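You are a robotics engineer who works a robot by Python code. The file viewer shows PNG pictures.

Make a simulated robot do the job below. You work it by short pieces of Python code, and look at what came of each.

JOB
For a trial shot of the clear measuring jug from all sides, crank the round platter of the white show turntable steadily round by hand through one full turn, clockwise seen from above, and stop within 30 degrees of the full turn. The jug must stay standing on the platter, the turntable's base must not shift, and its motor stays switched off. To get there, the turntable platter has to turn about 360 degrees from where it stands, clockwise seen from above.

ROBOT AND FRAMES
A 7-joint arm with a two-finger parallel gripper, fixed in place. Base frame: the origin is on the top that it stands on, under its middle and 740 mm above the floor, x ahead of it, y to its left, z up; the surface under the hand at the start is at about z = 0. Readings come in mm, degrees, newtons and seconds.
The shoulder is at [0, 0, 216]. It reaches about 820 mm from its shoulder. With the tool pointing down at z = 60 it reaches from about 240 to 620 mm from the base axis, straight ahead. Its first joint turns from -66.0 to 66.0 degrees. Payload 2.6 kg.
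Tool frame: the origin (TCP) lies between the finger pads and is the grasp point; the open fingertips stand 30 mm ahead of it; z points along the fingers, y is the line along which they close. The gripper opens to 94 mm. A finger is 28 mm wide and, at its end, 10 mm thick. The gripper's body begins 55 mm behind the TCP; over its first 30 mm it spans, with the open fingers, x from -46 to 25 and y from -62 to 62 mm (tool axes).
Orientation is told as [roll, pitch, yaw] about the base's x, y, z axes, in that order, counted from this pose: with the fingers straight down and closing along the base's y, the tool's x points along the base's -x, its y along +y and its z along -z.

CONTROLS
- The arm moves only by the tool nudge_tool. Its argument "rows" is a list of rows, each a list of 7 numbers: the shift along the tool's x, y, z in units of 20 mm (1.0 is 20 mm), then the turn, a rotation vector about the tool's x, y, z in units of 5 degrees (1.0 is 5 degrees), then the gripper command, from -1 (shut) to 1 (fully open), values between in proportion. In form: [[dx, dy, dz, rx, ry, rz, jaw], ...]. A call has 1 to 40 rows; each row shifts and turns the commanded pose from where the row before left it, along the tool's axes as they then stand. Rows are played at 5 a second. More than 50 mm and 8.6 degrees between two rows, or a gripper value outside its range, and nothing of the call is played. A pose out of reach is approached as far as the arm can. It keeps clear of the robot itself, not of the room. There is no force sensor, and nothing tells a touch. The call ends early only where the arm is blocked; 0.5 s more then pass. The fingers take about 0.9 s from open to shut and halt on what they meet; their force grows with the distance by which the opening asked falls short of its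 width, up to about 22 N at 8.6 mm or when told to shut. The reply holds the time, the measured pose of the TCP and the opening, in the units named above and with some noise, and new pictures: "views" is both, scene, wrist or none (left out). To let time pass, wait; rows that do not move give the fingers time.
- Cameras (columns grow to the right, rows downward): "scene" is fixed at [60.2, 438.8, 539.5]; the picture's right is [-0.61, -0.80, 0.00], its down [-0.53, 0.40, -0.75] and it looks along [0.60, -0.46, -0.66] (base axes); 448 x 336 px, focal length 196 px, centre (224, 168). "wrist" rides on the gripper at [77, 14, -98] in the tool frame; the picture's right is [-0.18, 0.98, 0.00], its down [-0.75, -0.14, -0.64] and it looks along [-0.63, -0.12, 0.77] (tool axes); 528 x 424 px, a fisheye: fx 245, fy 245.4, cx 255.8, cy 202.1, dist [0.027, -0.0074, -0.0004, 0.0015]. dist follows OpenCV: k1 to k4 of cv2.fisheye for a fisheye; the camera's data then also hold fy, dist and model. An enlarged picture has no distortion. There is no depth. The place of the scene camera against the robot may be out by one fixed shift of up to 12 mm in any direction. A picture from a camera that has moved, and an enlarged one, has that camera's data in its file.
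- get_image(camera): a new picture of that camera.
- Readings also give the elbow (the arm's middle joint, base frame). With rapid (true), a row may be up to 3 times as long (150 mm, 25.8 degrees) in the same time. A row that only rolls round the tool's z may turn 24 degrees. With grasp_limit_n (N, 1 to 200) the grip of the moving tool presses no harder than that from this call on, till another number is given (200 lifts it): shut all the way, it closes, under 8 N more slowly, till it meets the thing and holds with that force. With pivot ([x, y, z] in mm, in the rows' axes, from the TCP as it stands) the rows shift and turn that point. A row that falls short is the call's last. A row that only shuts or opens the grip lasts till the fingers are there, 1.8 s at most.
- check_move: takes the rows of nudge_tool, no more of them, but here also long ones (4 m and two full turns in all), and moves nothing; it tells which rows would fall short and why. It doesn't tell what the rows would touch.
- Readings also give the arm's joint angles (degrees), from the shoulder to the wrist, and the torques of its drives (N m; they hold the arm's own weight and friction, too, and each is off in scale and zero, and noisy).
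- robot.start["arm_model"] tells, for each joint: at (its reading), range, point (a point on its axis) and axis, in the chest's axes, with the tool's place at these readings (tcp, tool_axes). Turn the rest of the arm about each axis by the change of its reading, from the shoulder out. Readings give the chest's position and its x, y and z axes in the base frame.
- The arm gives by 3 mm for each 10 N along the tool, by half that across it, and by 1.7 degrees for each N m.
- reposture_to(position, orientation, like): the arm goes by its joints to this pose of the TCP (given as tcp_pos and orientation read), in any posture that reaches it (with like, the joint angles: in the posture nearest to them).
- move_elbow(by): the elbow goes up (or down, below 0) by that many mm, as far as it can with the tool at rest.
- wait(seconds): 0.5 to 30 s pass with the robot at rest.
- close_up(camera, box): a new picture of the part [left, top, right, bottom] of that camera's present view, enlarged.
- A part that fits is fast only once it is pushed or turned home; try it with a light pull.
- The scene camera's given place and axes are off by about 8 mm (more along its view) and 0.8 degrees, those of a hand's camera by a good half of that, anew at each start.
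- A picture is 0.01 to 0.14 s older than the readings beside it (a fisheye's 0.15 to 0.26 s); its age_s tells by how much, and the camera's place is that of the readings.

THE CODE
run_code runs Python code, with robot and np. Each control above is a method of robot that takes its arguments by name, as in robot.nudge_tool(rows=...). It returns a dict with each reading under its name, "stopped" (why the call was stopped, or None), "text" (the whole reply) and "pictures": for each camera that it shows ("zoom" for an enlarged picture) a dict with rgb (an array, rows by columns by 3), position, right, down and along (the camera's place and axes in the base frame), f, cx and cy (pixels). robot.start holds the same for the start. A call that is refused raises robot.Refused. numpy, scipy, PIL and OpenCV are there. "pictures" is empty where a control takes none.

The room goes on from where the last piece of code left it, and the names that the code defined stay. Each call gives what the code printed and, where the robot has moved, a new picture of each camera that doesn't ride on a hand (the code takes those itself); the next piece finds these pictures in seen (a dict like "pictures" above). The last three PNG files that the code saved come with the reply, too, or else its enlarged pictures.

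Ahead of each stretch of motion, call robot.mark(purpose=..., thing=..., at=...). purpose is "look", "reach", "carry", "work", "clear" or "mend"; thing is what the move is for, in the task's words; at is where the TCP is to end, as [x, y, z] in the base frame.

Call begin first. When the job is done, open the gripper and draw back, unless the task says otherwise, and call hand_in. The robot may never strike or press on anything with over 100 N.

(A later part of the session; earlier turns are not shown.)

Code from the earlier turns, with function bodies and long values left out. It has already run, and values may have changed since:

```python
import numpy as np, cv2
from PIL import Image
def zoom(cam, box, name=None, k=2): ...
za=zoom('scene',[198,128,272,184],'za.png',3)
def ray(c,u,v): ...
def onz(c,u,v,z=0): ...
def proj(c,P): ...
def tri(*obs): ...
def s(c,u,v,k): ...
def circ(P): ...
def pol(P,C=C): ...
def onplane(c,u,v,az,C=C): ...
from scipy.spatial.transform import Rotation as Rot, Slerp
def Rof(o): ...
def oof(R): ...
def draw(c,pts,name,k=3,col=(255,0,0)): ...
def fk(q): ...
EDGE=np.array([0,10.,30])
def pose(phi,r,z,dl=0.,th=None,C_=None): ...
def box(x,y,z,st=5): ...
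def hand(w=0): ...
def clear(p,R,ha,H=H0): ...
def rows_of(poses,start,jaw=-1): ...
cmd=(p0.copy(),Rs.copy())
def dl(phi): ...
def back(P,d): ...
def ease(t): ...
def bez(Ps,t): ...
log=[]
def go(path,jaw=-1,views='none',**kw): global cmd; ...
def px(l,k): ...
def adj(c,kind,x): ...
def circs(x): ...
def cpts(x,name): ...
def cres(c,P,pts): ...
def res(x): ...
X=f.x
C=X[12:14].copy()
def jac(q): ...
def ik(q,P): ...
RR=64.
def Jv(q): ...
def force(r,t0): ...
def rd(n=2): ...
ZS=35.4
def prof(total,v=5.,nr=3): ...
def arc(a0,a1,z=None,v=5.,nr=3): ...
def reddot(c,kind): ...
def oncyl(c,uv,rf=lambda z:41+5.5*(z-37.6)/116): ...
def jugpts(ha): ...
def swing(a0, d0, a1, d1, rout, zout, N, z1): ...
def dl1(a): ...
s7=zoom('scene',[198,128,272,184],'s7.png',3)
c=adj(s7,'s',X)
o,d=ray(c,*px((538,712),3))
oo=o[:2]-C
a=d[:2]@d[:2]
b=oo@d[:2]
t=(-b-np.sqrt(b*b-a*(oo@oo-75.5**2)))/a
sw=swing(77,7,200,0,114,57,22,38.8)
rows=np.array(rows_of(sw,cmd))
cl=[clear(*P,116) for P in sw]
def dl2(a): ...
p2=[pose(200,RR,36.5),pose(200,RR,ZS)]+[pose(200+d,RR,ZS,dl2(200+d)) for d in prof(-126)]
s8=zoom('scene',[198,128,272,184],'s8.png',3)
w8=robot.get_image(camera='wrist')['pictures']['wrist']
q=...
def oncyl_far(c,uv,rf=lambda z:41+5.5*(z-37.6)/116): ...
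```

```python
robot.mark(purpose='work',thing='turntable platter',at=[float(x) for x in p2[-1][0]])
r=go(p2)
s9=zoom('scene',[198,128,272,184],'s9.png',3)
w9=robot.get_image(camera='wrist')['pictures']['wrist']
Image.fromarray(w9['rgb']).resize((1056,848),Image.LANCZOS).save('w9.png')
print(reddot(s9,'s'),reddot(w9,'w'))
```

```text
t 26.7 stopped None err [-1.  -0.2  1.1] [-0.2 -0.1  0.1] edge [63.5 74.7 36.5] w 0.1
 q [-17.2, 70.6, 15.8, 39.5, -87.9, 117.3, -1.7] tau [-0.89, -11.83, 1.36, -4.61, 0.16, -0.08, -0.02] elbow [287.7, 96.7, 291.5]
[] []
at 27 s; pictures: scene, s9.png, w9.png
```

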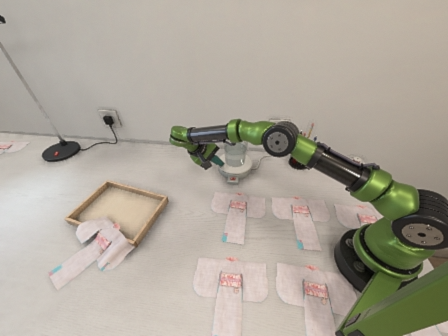

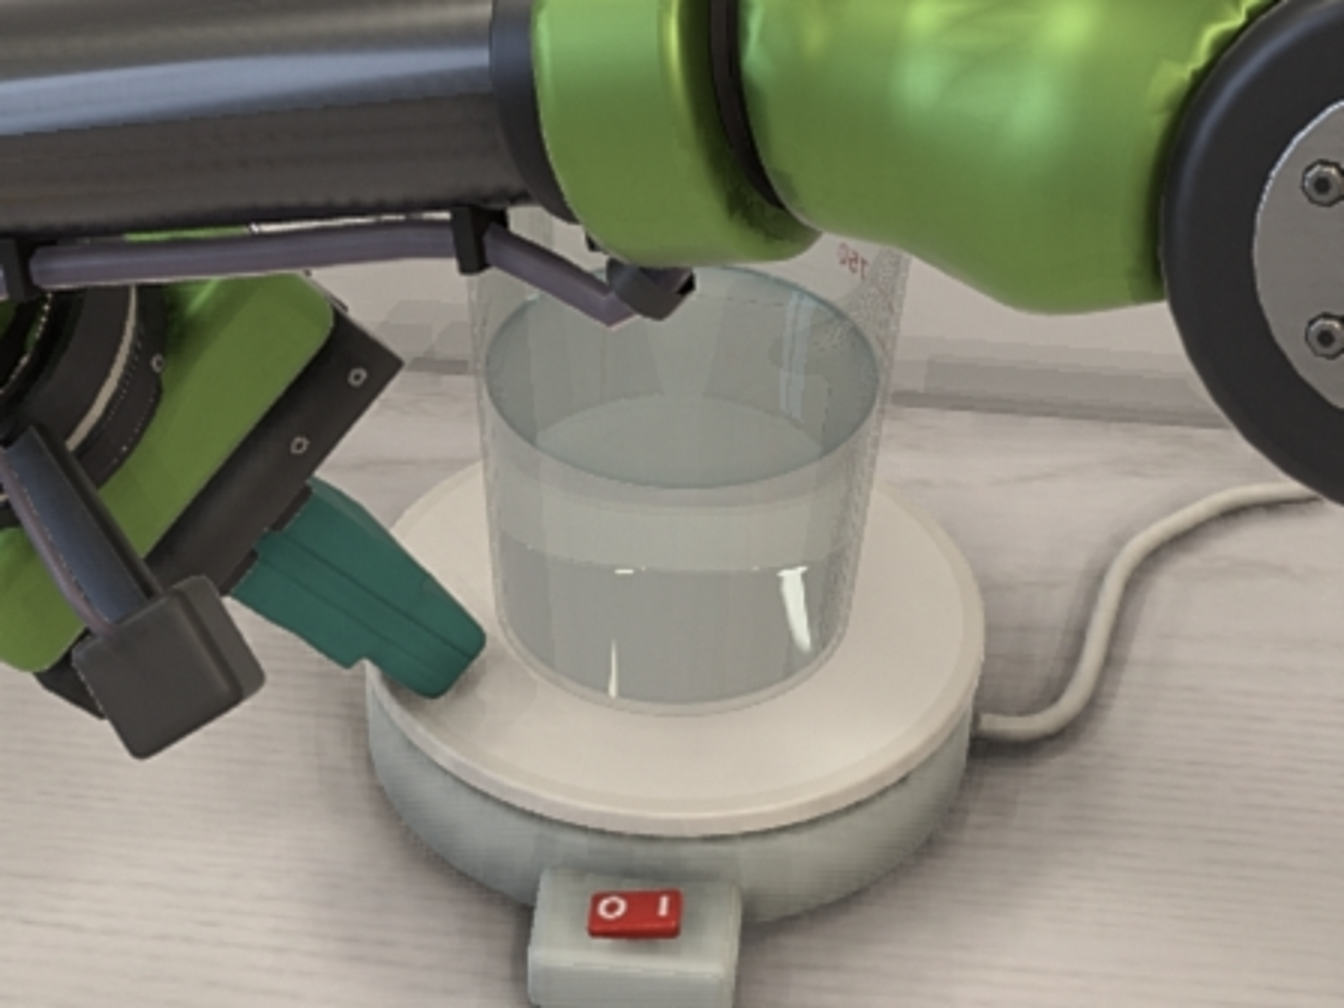

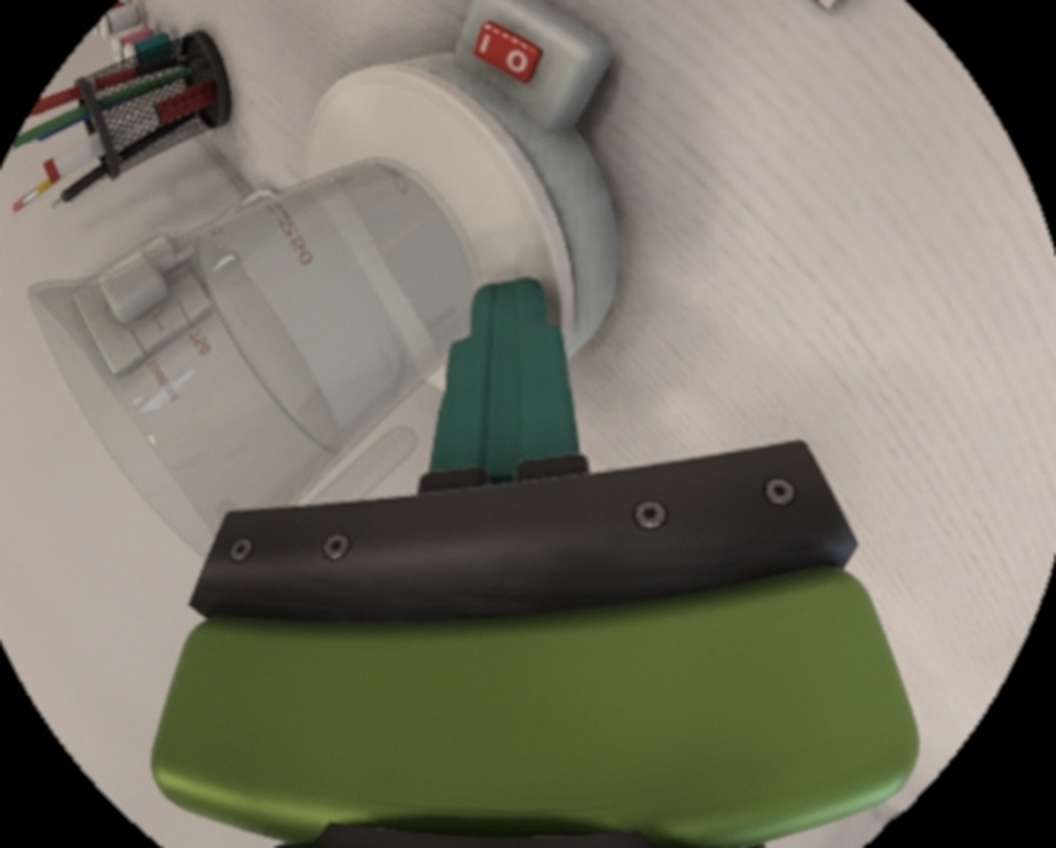

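```python
sw2=swing(74,10,200,0,82,50,21,38.8)
rows=np.array(rows_of(sw2,cmd)); print((np.linalg.norm(rows[:,3:6],axis=1)*5).round(1))
cl=[clear(*P,-11) for P in sw2]
print({k:np.min([c[k] for c in cl],0) for k in cl[0]})
print([c['body'][0] for c in cl])
print('in stroke',clear(*pose(200,RR,37),-11),clear(*pose(75,RR,37,10),-136))
t=robot.check_move(rows=rows.tolist())['text']; print(t)
if t.startswith('every') and min(c['body'][0] for c in cl)>=7:
    robot.mark(purpose='reach',thing='turntable platter',at=[float(x) for x in pose(200,RR,ZS)[0]])
    r=go(sw2)
    s10=zoom('scene',[198,128,272,184],'s10.png',3)
    w10=robot.get_image(camera='wrist')['pictures']['wrist']
    Image.fromarray(w10['rgb']).resize((1056,848),Image.LANCZOS).save('w10.png')
    print(reddot(s10,'s'))
```

```text
[0.  0.7 2.7 4.9 7.  7.8 7.8 7.8 7.8 7.8 7.8 7.8 7.8 7.8 7.8 7.8 6.8 4.7 2.5 0.5 0. ]
{'fing': array([  6,  64, 133, 135,  38]), 'body': array([ 12,  59,  81, 120,  70]), 'cam': array([ 90, 157,  18,  81, 111])}
[16, 21, 26, 31, 33, 33, 34, 34, 32, 30, 27, 25, 24, 23, 23, 21, 19, 17, 14, 13, 12]
in stroke {'fing': [6, 108, 133, 135, 37], 'body': [12, 98, 80, 131, 68], 'cam': [94, 164, 18, 81, 109]} {'fing': [5, 107, 259, 136, 37], 'body': [15, 94, 270, 121, 68], 'cam': [89, 154, 322, 247, 109]}
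every row is in reach
t 31.1 stopped None err [ 0.5 -0.5  0.6] [-0.3  0.1 -0.2] edge [ 63.8 200.7  39.4] w 0.1
 q [48.5, 36.6, 48.6, 125.2, -143.3, 9.9, 12.3] tau [-1.45, -7.11, 3.08, -4.73, -0.11, 0.35, -0.01] elbow [147.6, -139.1, 454.0]
[(array([143., 228.]), 20, array([61. , 79.8, 37.6]), np.float64(235.5))]
at 31 s; pictures: scene, s10.png, w10.png
```

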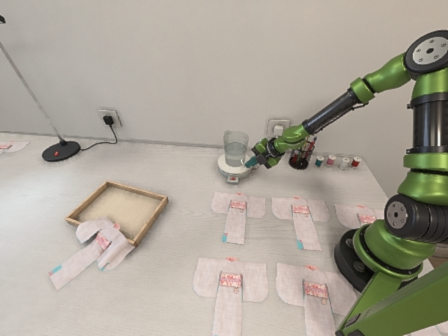

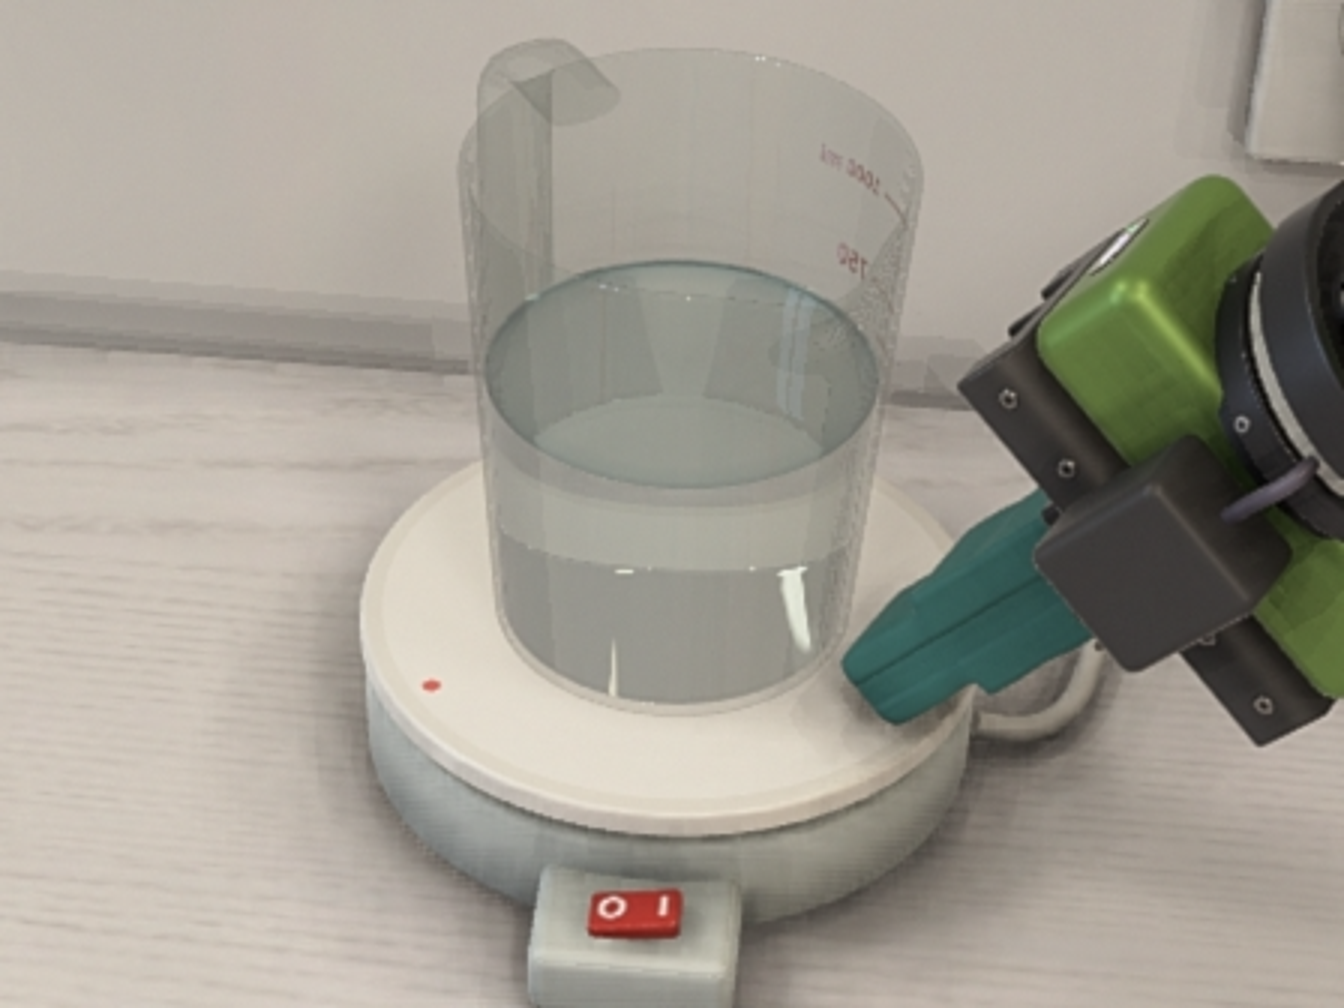

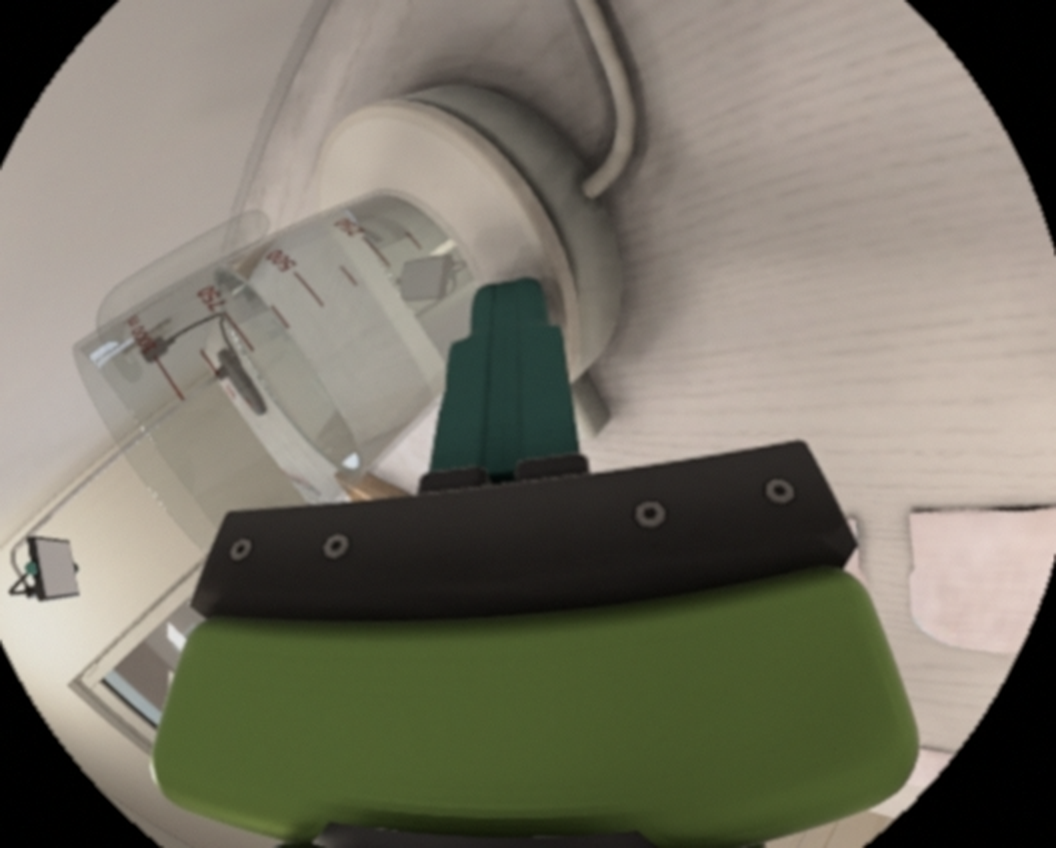

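```python
p3=[pose(200,RR,36.5),pose(200,RR,ZS)]+[pose(200+d,RR,ZS,dl2(200+d)) for d in prof(-124)]
t=robot.check_move(rows=rows_of(p3,cmd))['text']; print(t)
if t.startswith('every'):
    robot.mark(purpose='work',thing='turntable platter',at=[float(x) for x in p3[-1][0]])
    r=go(p3)
    s11=zoom('scene',[198,128,272,184],'s11.png',3)
    w11=robot.get_image(camera='wrist')['pictures']['wrist']
    Image.fromarray(w11['rgb']).resize((1056,848),Image.LANCZOS).save('w11.png')
```

```text
every row is in reach
t 37.5 stopped None err [-0.6 -0.5  3. ] [ 0.1 -0.2 -0. ] edge [63.4 76.4 38.4] w 0.1
 q [-13.8, 69.4, 24.5, 44.1, -95.3, 117.1, 0.8] tau [-1.09, -11.43, 1.66, -5.02, -0.03, -0.11, -0.06] elbow [287.6, 83.3, 303.5]
at 38 s; pictures: scene, s11.png, w11.png
```

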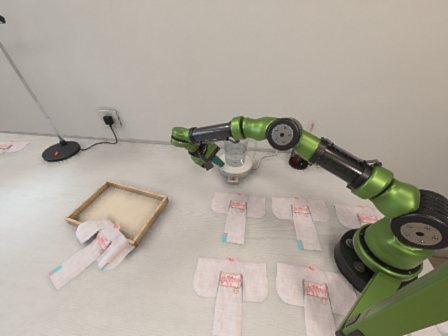

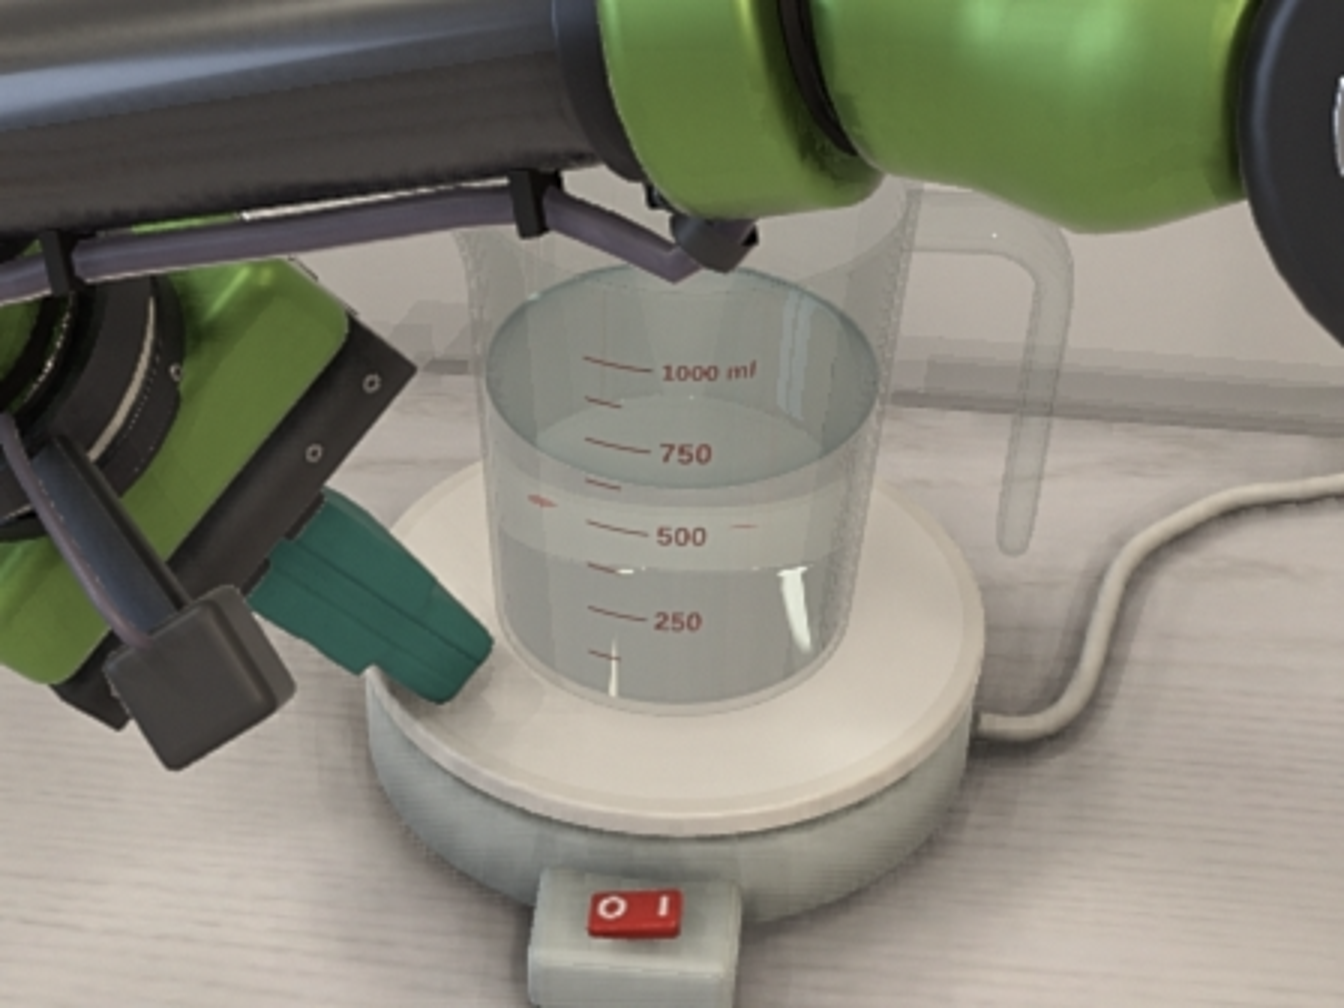

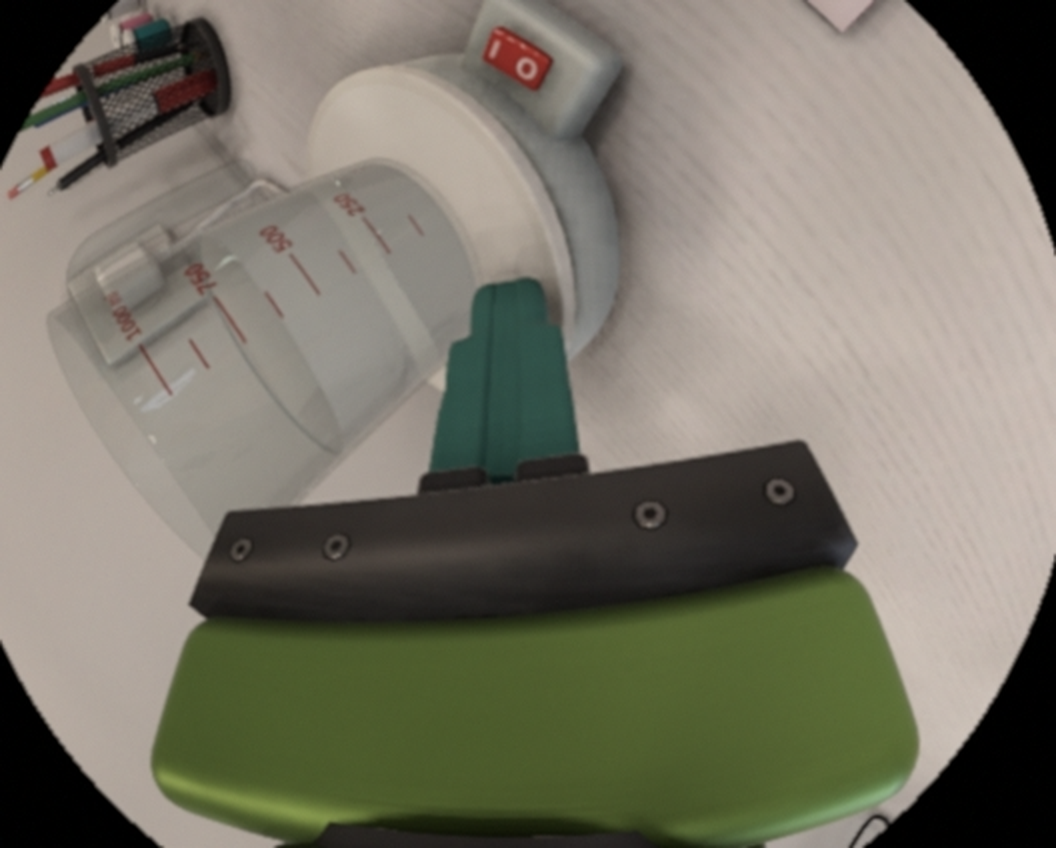

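```python
End=pose(112,160,140,-12)
sl=Slerp([0,1],Rot.from_matrix([cmd[1],End[1]]))
N=14; path=[]; jaws=[]
for i in range(1,N+1):
    t=ease(i/N)
    path.append((bez([cmd[0],cmd[0]+[0,28,42],End[0]+[25,-15,-30],End[0]],t),sl(t**2).as_matrix())); jaws.append(float(np.clip(-1+2*(i-6)/6,-1,1)))
cl=[clear(*P,224,hand((j+1)*47)) for P,j in zip(path,jaws)]
print([c['fing'][0] for c in cl],[c['body'][0] for c in cl],[c['fing'][4] for c in cl])
t=robot.check_move(rows=rows_of(path,cmd,jaws))['text']; print(t)
if t.startswith('every') and min(c['fing'][0] for c in cl)>=5 and min(c['body'][0] for c in cl)>=12:
    robot.mark(purpose='clear',thing='turntable platter',at=[float(x) for x in End[0]])
    r=go(path,jaws)
    s12=zoom('scene',[198,128,272,184],'s12.png',3)
    w12=robot.get_image(camera='wrist')['pictures']['wrist']
    Image.fromarray(w12['rgb']).resize((1056,848),Image.LANCZOS).save('w12.png')
```

```text
[6, 10, 15, 22, 30, 39, 43, 47, 51, 54, 57, 59, 64, 65] [16, 19, 25, 36, 49, 63, 78, 93, 107, 120, 130, 138, 143, 145] [37, 42, 49, 59, 69, 81, 87, 92, 97, 101, 104, 104, 108, 109]
every row is in reach
t 40.6 stopped None err [-1.2  0.1  0.3] [-0.1  0.2  0. ] edge [160.5 112.4 140.3] w 93.5
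 q [-19.8, 49.3, 29.8, 65.3, -95.3, 120.4, 0.4] tau [-0.6, -11.49, 1.5, -5.52, -0.51, 0.02, -0.08] elbow [231.1, 98.3, 399.1]
at 41 s; pictures: scene, s12.png, w12.png
```

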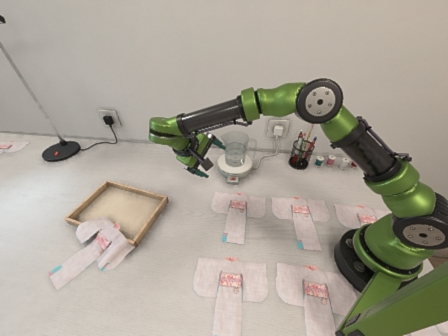

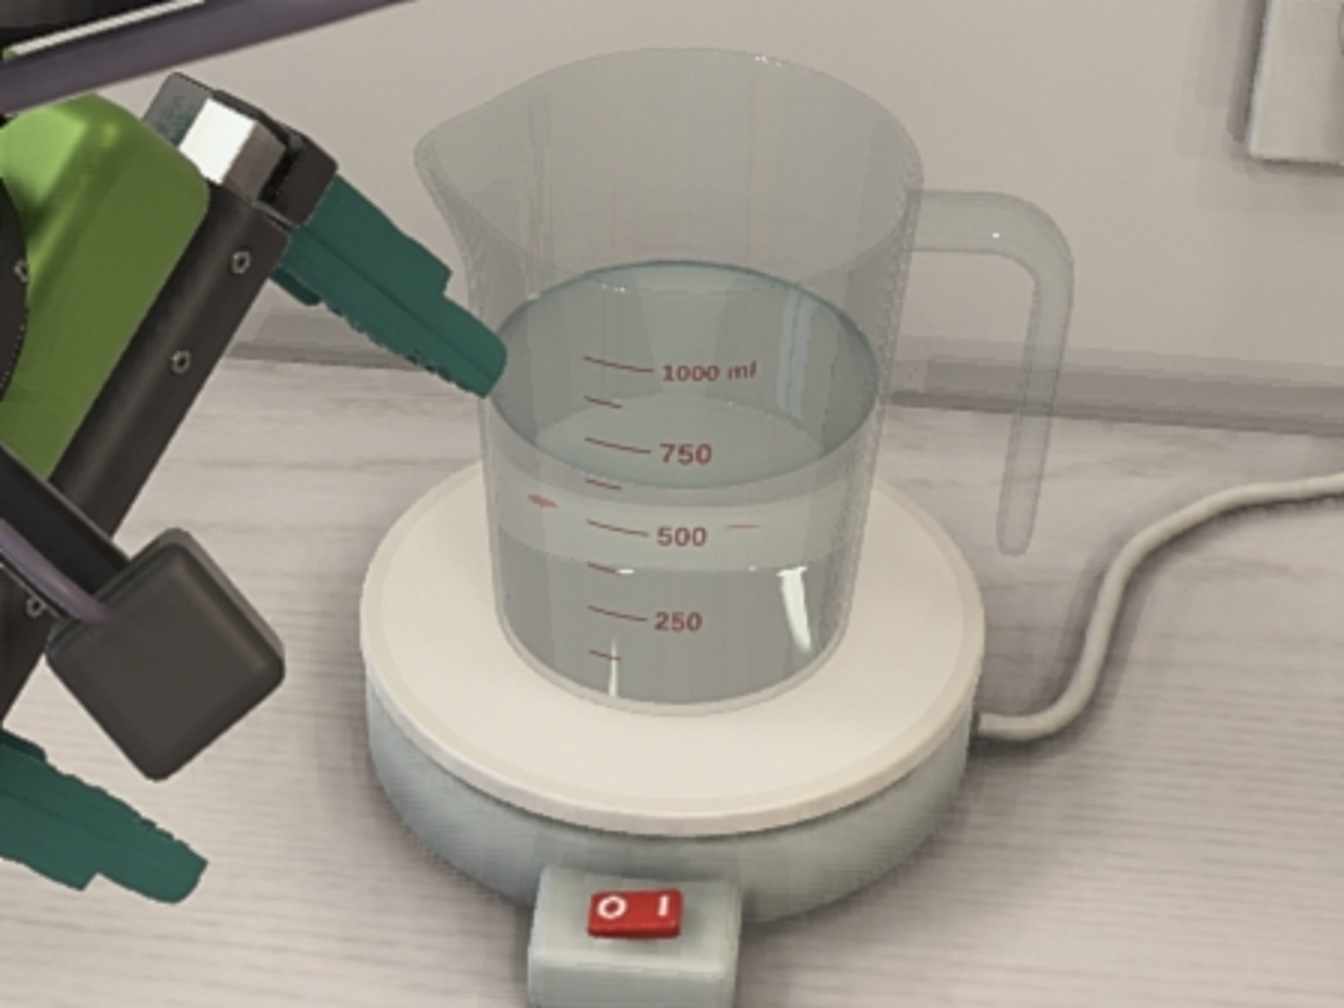

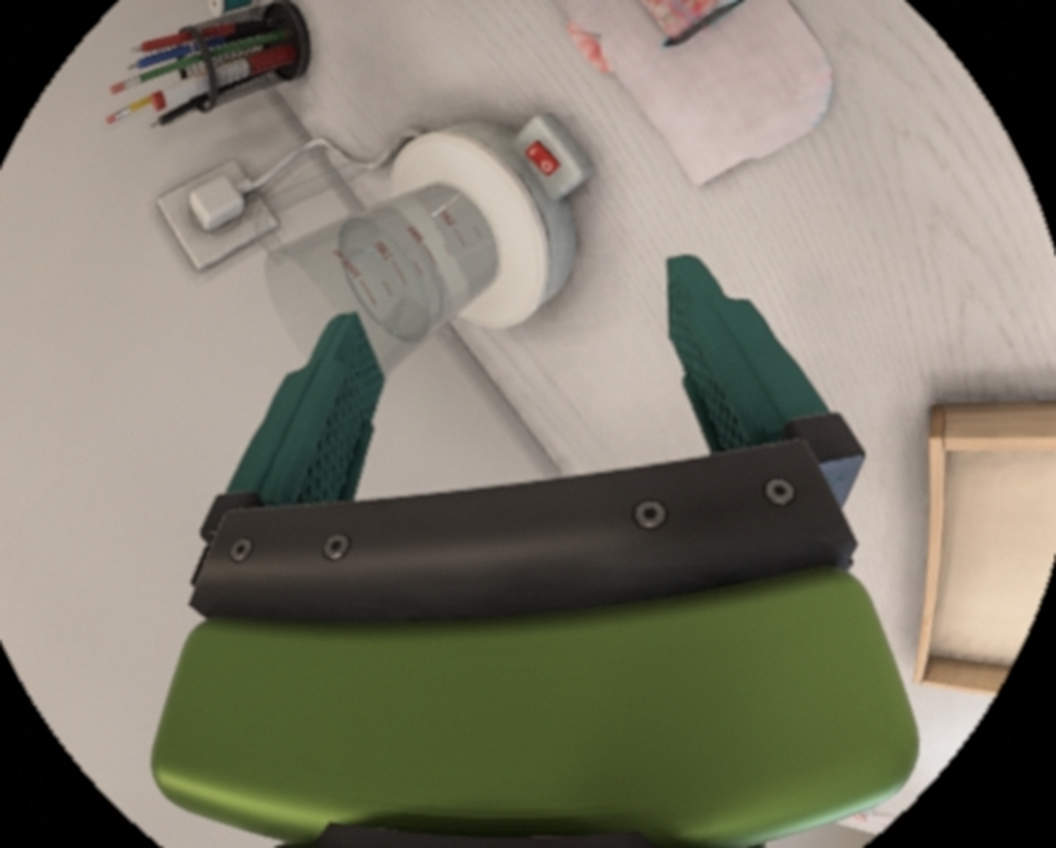

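Request:
hand_in()

```text
Handed in.
```

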